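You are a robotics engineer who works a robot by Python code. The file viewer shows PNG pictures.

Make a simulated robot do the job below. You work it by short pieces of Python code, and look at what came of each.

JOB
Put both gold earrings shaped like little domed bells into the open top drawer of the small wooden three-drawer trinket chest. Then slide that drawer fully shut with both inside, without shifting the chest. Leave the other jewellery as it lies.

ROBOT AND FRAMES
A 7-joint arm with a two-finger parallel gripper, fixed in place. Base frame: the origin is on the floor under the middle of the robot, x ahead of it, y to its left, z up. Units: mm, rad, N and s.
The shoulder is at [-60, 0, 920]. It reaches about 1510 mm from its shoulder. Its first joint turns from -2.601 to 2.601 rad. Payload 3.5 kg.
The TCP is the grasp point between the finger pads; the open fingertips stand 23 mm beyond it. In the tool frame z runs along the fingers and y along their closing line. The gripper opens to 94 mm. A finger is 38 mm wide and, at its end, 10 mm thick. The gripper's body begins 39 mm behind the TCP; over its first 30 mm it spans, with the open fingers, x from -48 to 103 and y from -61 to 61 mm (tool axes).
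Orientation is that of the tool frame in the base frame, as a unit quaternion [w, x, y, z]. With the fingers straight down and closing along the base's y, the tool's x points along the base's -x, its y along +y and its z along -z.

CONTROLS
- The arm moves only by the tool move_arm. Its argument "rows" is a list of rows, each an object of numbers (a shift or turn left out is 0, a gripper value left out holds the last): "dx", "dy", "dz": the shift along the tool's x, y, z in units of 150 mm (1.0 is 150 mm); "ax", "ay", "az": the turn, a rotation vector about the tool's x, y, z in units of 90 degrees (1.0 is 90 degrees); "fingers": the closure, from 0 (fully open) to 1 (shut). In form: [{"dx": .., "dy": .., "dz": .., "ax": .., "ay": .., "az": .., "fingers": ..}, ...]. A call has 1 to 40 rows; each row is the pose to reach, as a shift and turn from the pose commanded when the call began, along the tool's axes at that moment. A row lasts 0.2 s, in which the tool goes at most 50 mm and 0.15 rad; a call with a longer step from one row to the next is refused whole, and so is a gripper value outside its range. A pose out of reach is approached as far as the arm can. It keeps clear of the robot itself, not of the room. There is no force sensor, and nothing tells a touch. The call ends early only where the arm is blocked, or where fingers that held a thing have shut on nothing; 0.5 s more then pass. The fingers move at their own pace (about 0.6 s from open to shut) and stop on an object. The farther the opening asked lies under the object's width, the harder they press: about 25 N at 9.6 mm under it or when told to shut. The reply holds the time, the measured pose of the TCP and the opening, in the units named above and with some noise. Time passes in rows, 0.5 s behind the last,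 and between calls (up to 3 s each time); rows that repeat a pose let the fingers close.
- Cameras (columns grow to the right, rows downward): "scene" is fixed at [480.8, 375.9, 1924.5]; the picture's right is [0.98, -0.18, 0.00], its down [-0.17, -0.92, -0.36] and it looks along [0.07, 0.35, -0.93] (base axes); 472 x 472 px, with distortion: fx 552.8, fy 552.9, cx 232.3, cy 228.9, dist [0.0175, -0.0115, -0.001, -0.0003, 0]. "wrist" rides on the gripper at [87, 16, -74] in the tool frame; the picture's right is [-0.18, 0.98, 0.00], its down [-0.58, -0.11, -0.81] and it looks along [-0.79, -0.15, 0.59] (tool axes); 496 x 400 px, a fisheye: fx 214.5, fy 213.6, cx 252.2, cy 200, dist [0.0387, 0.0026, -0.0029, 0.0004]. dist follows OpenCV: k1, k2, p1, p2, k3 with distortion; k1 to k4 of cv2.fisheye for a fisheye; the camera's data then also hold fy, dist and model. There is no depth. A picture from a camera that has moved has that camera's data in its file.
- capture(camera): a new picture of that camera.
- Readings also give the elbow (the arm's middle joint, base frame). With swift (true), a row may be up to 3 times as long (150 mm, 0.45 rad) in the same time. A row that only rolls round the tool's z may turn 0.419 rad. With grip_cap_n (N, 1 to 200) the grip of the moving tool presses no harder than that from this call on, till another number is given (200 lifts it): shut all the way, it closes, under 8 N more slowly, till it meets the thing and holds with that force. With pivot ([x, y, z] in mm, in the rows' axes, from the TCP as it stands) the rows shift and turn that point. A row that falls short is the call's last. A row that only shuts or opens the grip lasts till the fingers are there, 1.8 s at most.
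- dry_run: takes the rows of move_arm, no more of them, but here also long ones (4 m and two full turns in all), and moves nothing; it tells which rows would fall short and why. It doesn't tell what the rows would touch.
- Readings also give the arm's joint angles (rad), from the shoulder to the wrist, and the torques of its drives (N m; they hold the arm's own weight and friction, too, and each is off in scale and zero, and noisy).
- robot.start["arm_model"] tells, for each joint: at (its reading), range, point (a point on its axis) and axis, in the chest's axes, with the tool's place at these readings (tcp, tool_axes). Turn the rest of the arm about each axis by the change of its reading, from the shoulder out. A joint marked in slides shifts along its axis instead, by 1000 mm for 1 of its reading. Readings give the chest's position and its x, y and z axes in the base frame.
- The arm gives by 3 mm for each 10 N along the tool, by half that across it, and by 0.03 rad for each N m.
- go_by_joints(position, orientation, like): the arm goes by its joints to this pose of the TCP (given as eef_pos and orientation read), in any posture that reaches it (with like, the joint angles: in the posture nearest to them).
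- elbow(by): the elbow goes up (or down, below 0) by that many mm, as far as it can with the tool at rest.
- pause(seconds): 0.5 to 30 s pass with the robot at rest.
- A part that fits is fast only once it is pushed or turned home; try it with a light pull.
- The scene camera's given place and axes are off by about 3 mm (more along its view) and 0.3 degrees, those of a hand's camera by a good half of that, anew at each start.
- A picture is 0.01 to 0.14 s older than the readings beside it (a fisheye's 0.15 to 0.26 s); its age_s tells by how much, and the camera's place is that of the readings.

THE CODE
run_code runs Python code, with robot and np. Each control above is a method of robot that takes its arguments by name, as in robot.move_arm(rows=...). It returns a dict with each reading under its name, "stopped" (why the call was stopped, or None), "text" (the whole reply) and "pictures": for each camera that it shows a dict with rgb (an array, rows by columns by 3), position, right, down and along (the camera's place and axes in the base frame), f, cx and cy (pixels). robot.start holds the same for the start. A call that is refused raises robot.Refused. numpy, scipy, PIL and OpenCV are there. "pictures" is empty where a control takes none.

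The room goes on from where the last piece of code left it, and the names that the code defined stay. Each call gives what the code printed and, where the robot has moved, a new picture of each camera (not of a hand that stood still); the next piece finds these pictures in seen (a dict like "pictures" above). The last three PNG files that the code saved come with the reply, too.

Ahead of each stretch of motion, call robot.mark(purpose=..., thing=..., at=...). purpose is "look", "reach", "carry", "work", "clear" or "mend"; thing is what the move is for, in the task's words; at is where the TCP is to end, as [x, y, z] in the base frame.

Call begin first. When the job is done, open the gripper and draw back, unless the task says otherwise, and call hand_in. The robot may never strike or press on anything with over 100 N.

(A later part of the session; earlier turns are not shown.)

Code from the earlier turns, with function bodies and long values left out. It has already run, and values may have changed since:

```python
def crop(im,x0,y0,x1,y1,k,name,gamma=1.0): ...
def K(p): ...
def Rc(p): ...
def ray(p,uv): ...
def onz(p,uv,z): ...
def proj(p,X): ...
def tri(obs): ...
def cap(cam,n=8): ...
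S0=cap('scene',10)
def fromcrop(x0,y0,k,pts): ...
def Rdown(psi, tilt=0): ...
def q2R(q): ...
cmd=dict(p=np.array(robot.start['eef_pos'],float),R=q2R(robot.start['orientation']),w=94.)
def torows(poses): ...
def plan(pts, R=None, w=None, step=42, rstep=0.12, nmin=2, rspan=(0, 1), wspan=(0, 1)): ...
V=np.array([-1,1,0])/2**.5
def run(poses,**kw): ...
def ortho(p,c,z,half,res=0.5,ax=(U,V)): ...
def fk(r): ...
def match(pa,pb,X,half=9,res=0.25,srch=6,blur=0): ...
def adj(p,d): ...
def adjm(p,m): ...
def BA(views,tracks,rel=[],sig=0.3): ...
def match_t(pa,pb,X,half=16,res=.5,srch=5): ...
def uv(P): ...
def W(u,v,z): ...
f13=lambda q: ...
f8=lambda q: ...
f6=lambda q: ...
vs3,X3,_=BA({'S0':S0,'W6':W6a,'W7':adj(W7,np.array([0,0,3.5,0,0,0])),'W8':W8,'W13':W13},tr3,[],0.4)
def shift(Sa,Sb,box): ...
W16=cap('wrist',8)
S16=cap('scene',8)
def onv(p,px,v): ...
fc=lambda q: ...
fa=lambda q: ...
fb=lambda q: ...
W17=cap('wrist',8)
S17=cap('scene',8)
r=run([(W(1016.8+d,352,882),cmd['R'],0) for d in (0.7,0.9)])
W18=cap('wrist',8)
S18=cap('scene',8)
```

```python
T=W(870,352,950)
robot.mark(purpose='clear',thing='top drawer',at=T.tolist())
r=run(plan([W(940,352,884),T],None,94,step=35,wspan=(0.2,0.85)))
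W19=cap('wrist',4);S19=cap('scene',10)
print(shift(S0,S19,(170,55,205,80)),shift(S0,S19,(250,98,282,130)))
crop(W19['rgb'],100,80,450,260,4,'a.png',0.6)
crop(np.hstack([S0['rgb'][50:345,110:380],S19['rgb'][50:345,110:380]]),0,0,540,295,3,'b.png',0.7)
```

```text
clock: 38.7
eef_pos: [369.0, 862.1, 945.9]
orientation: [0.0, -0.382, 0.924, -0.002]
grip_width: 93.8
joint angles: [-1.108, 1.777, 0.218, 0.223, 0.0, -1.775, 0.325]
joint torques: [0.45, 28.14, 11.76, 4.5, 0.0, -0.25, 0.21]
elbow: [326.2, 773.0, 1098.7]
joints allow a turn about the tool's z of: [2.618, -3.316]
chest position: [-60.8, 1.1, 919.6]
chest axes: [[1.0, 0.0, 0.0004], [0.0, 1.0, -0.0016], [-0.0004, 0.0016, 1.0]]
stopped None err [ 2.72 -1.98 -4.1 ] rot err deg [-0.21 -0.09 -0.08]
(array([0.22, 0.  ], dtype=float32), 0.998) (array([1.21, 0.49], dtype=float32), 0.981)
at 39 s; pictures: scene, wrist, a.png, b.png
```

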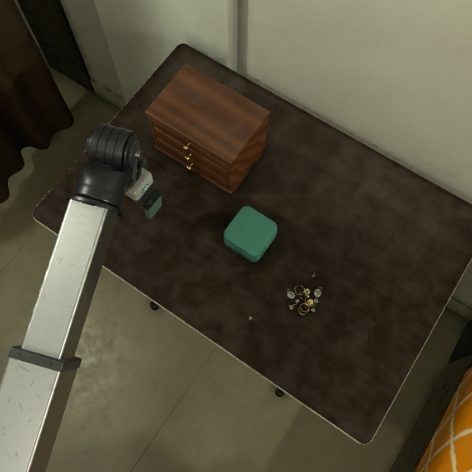

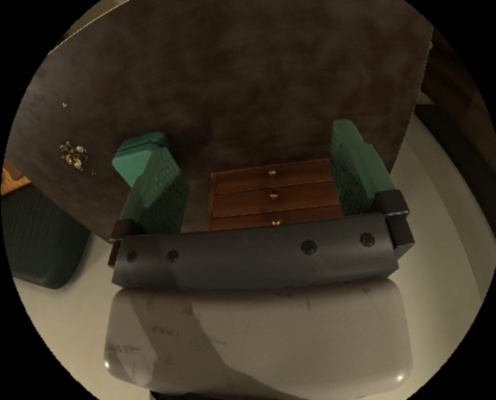

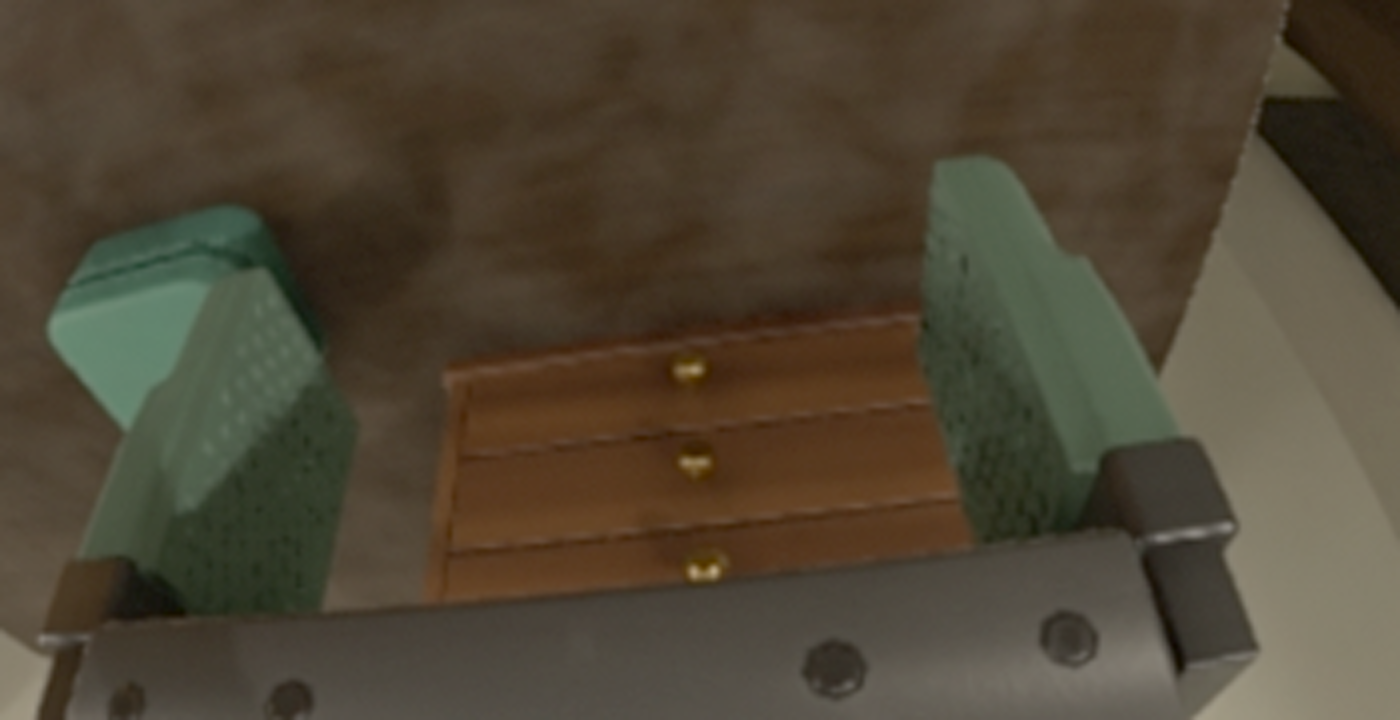

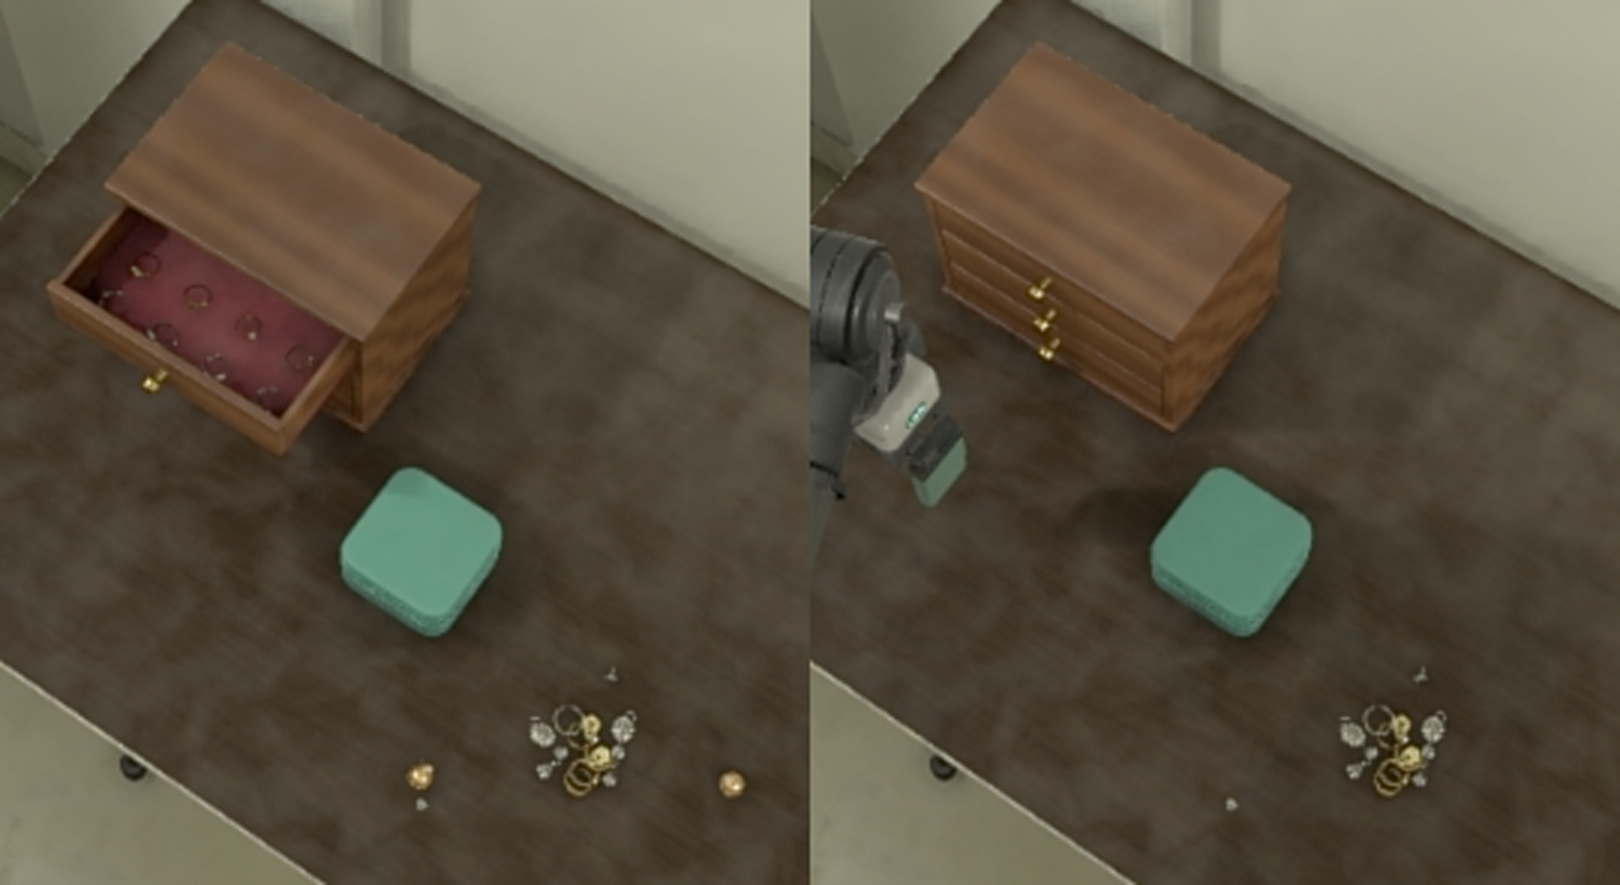

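Request:
hand_in()

```text
Handed in.
```

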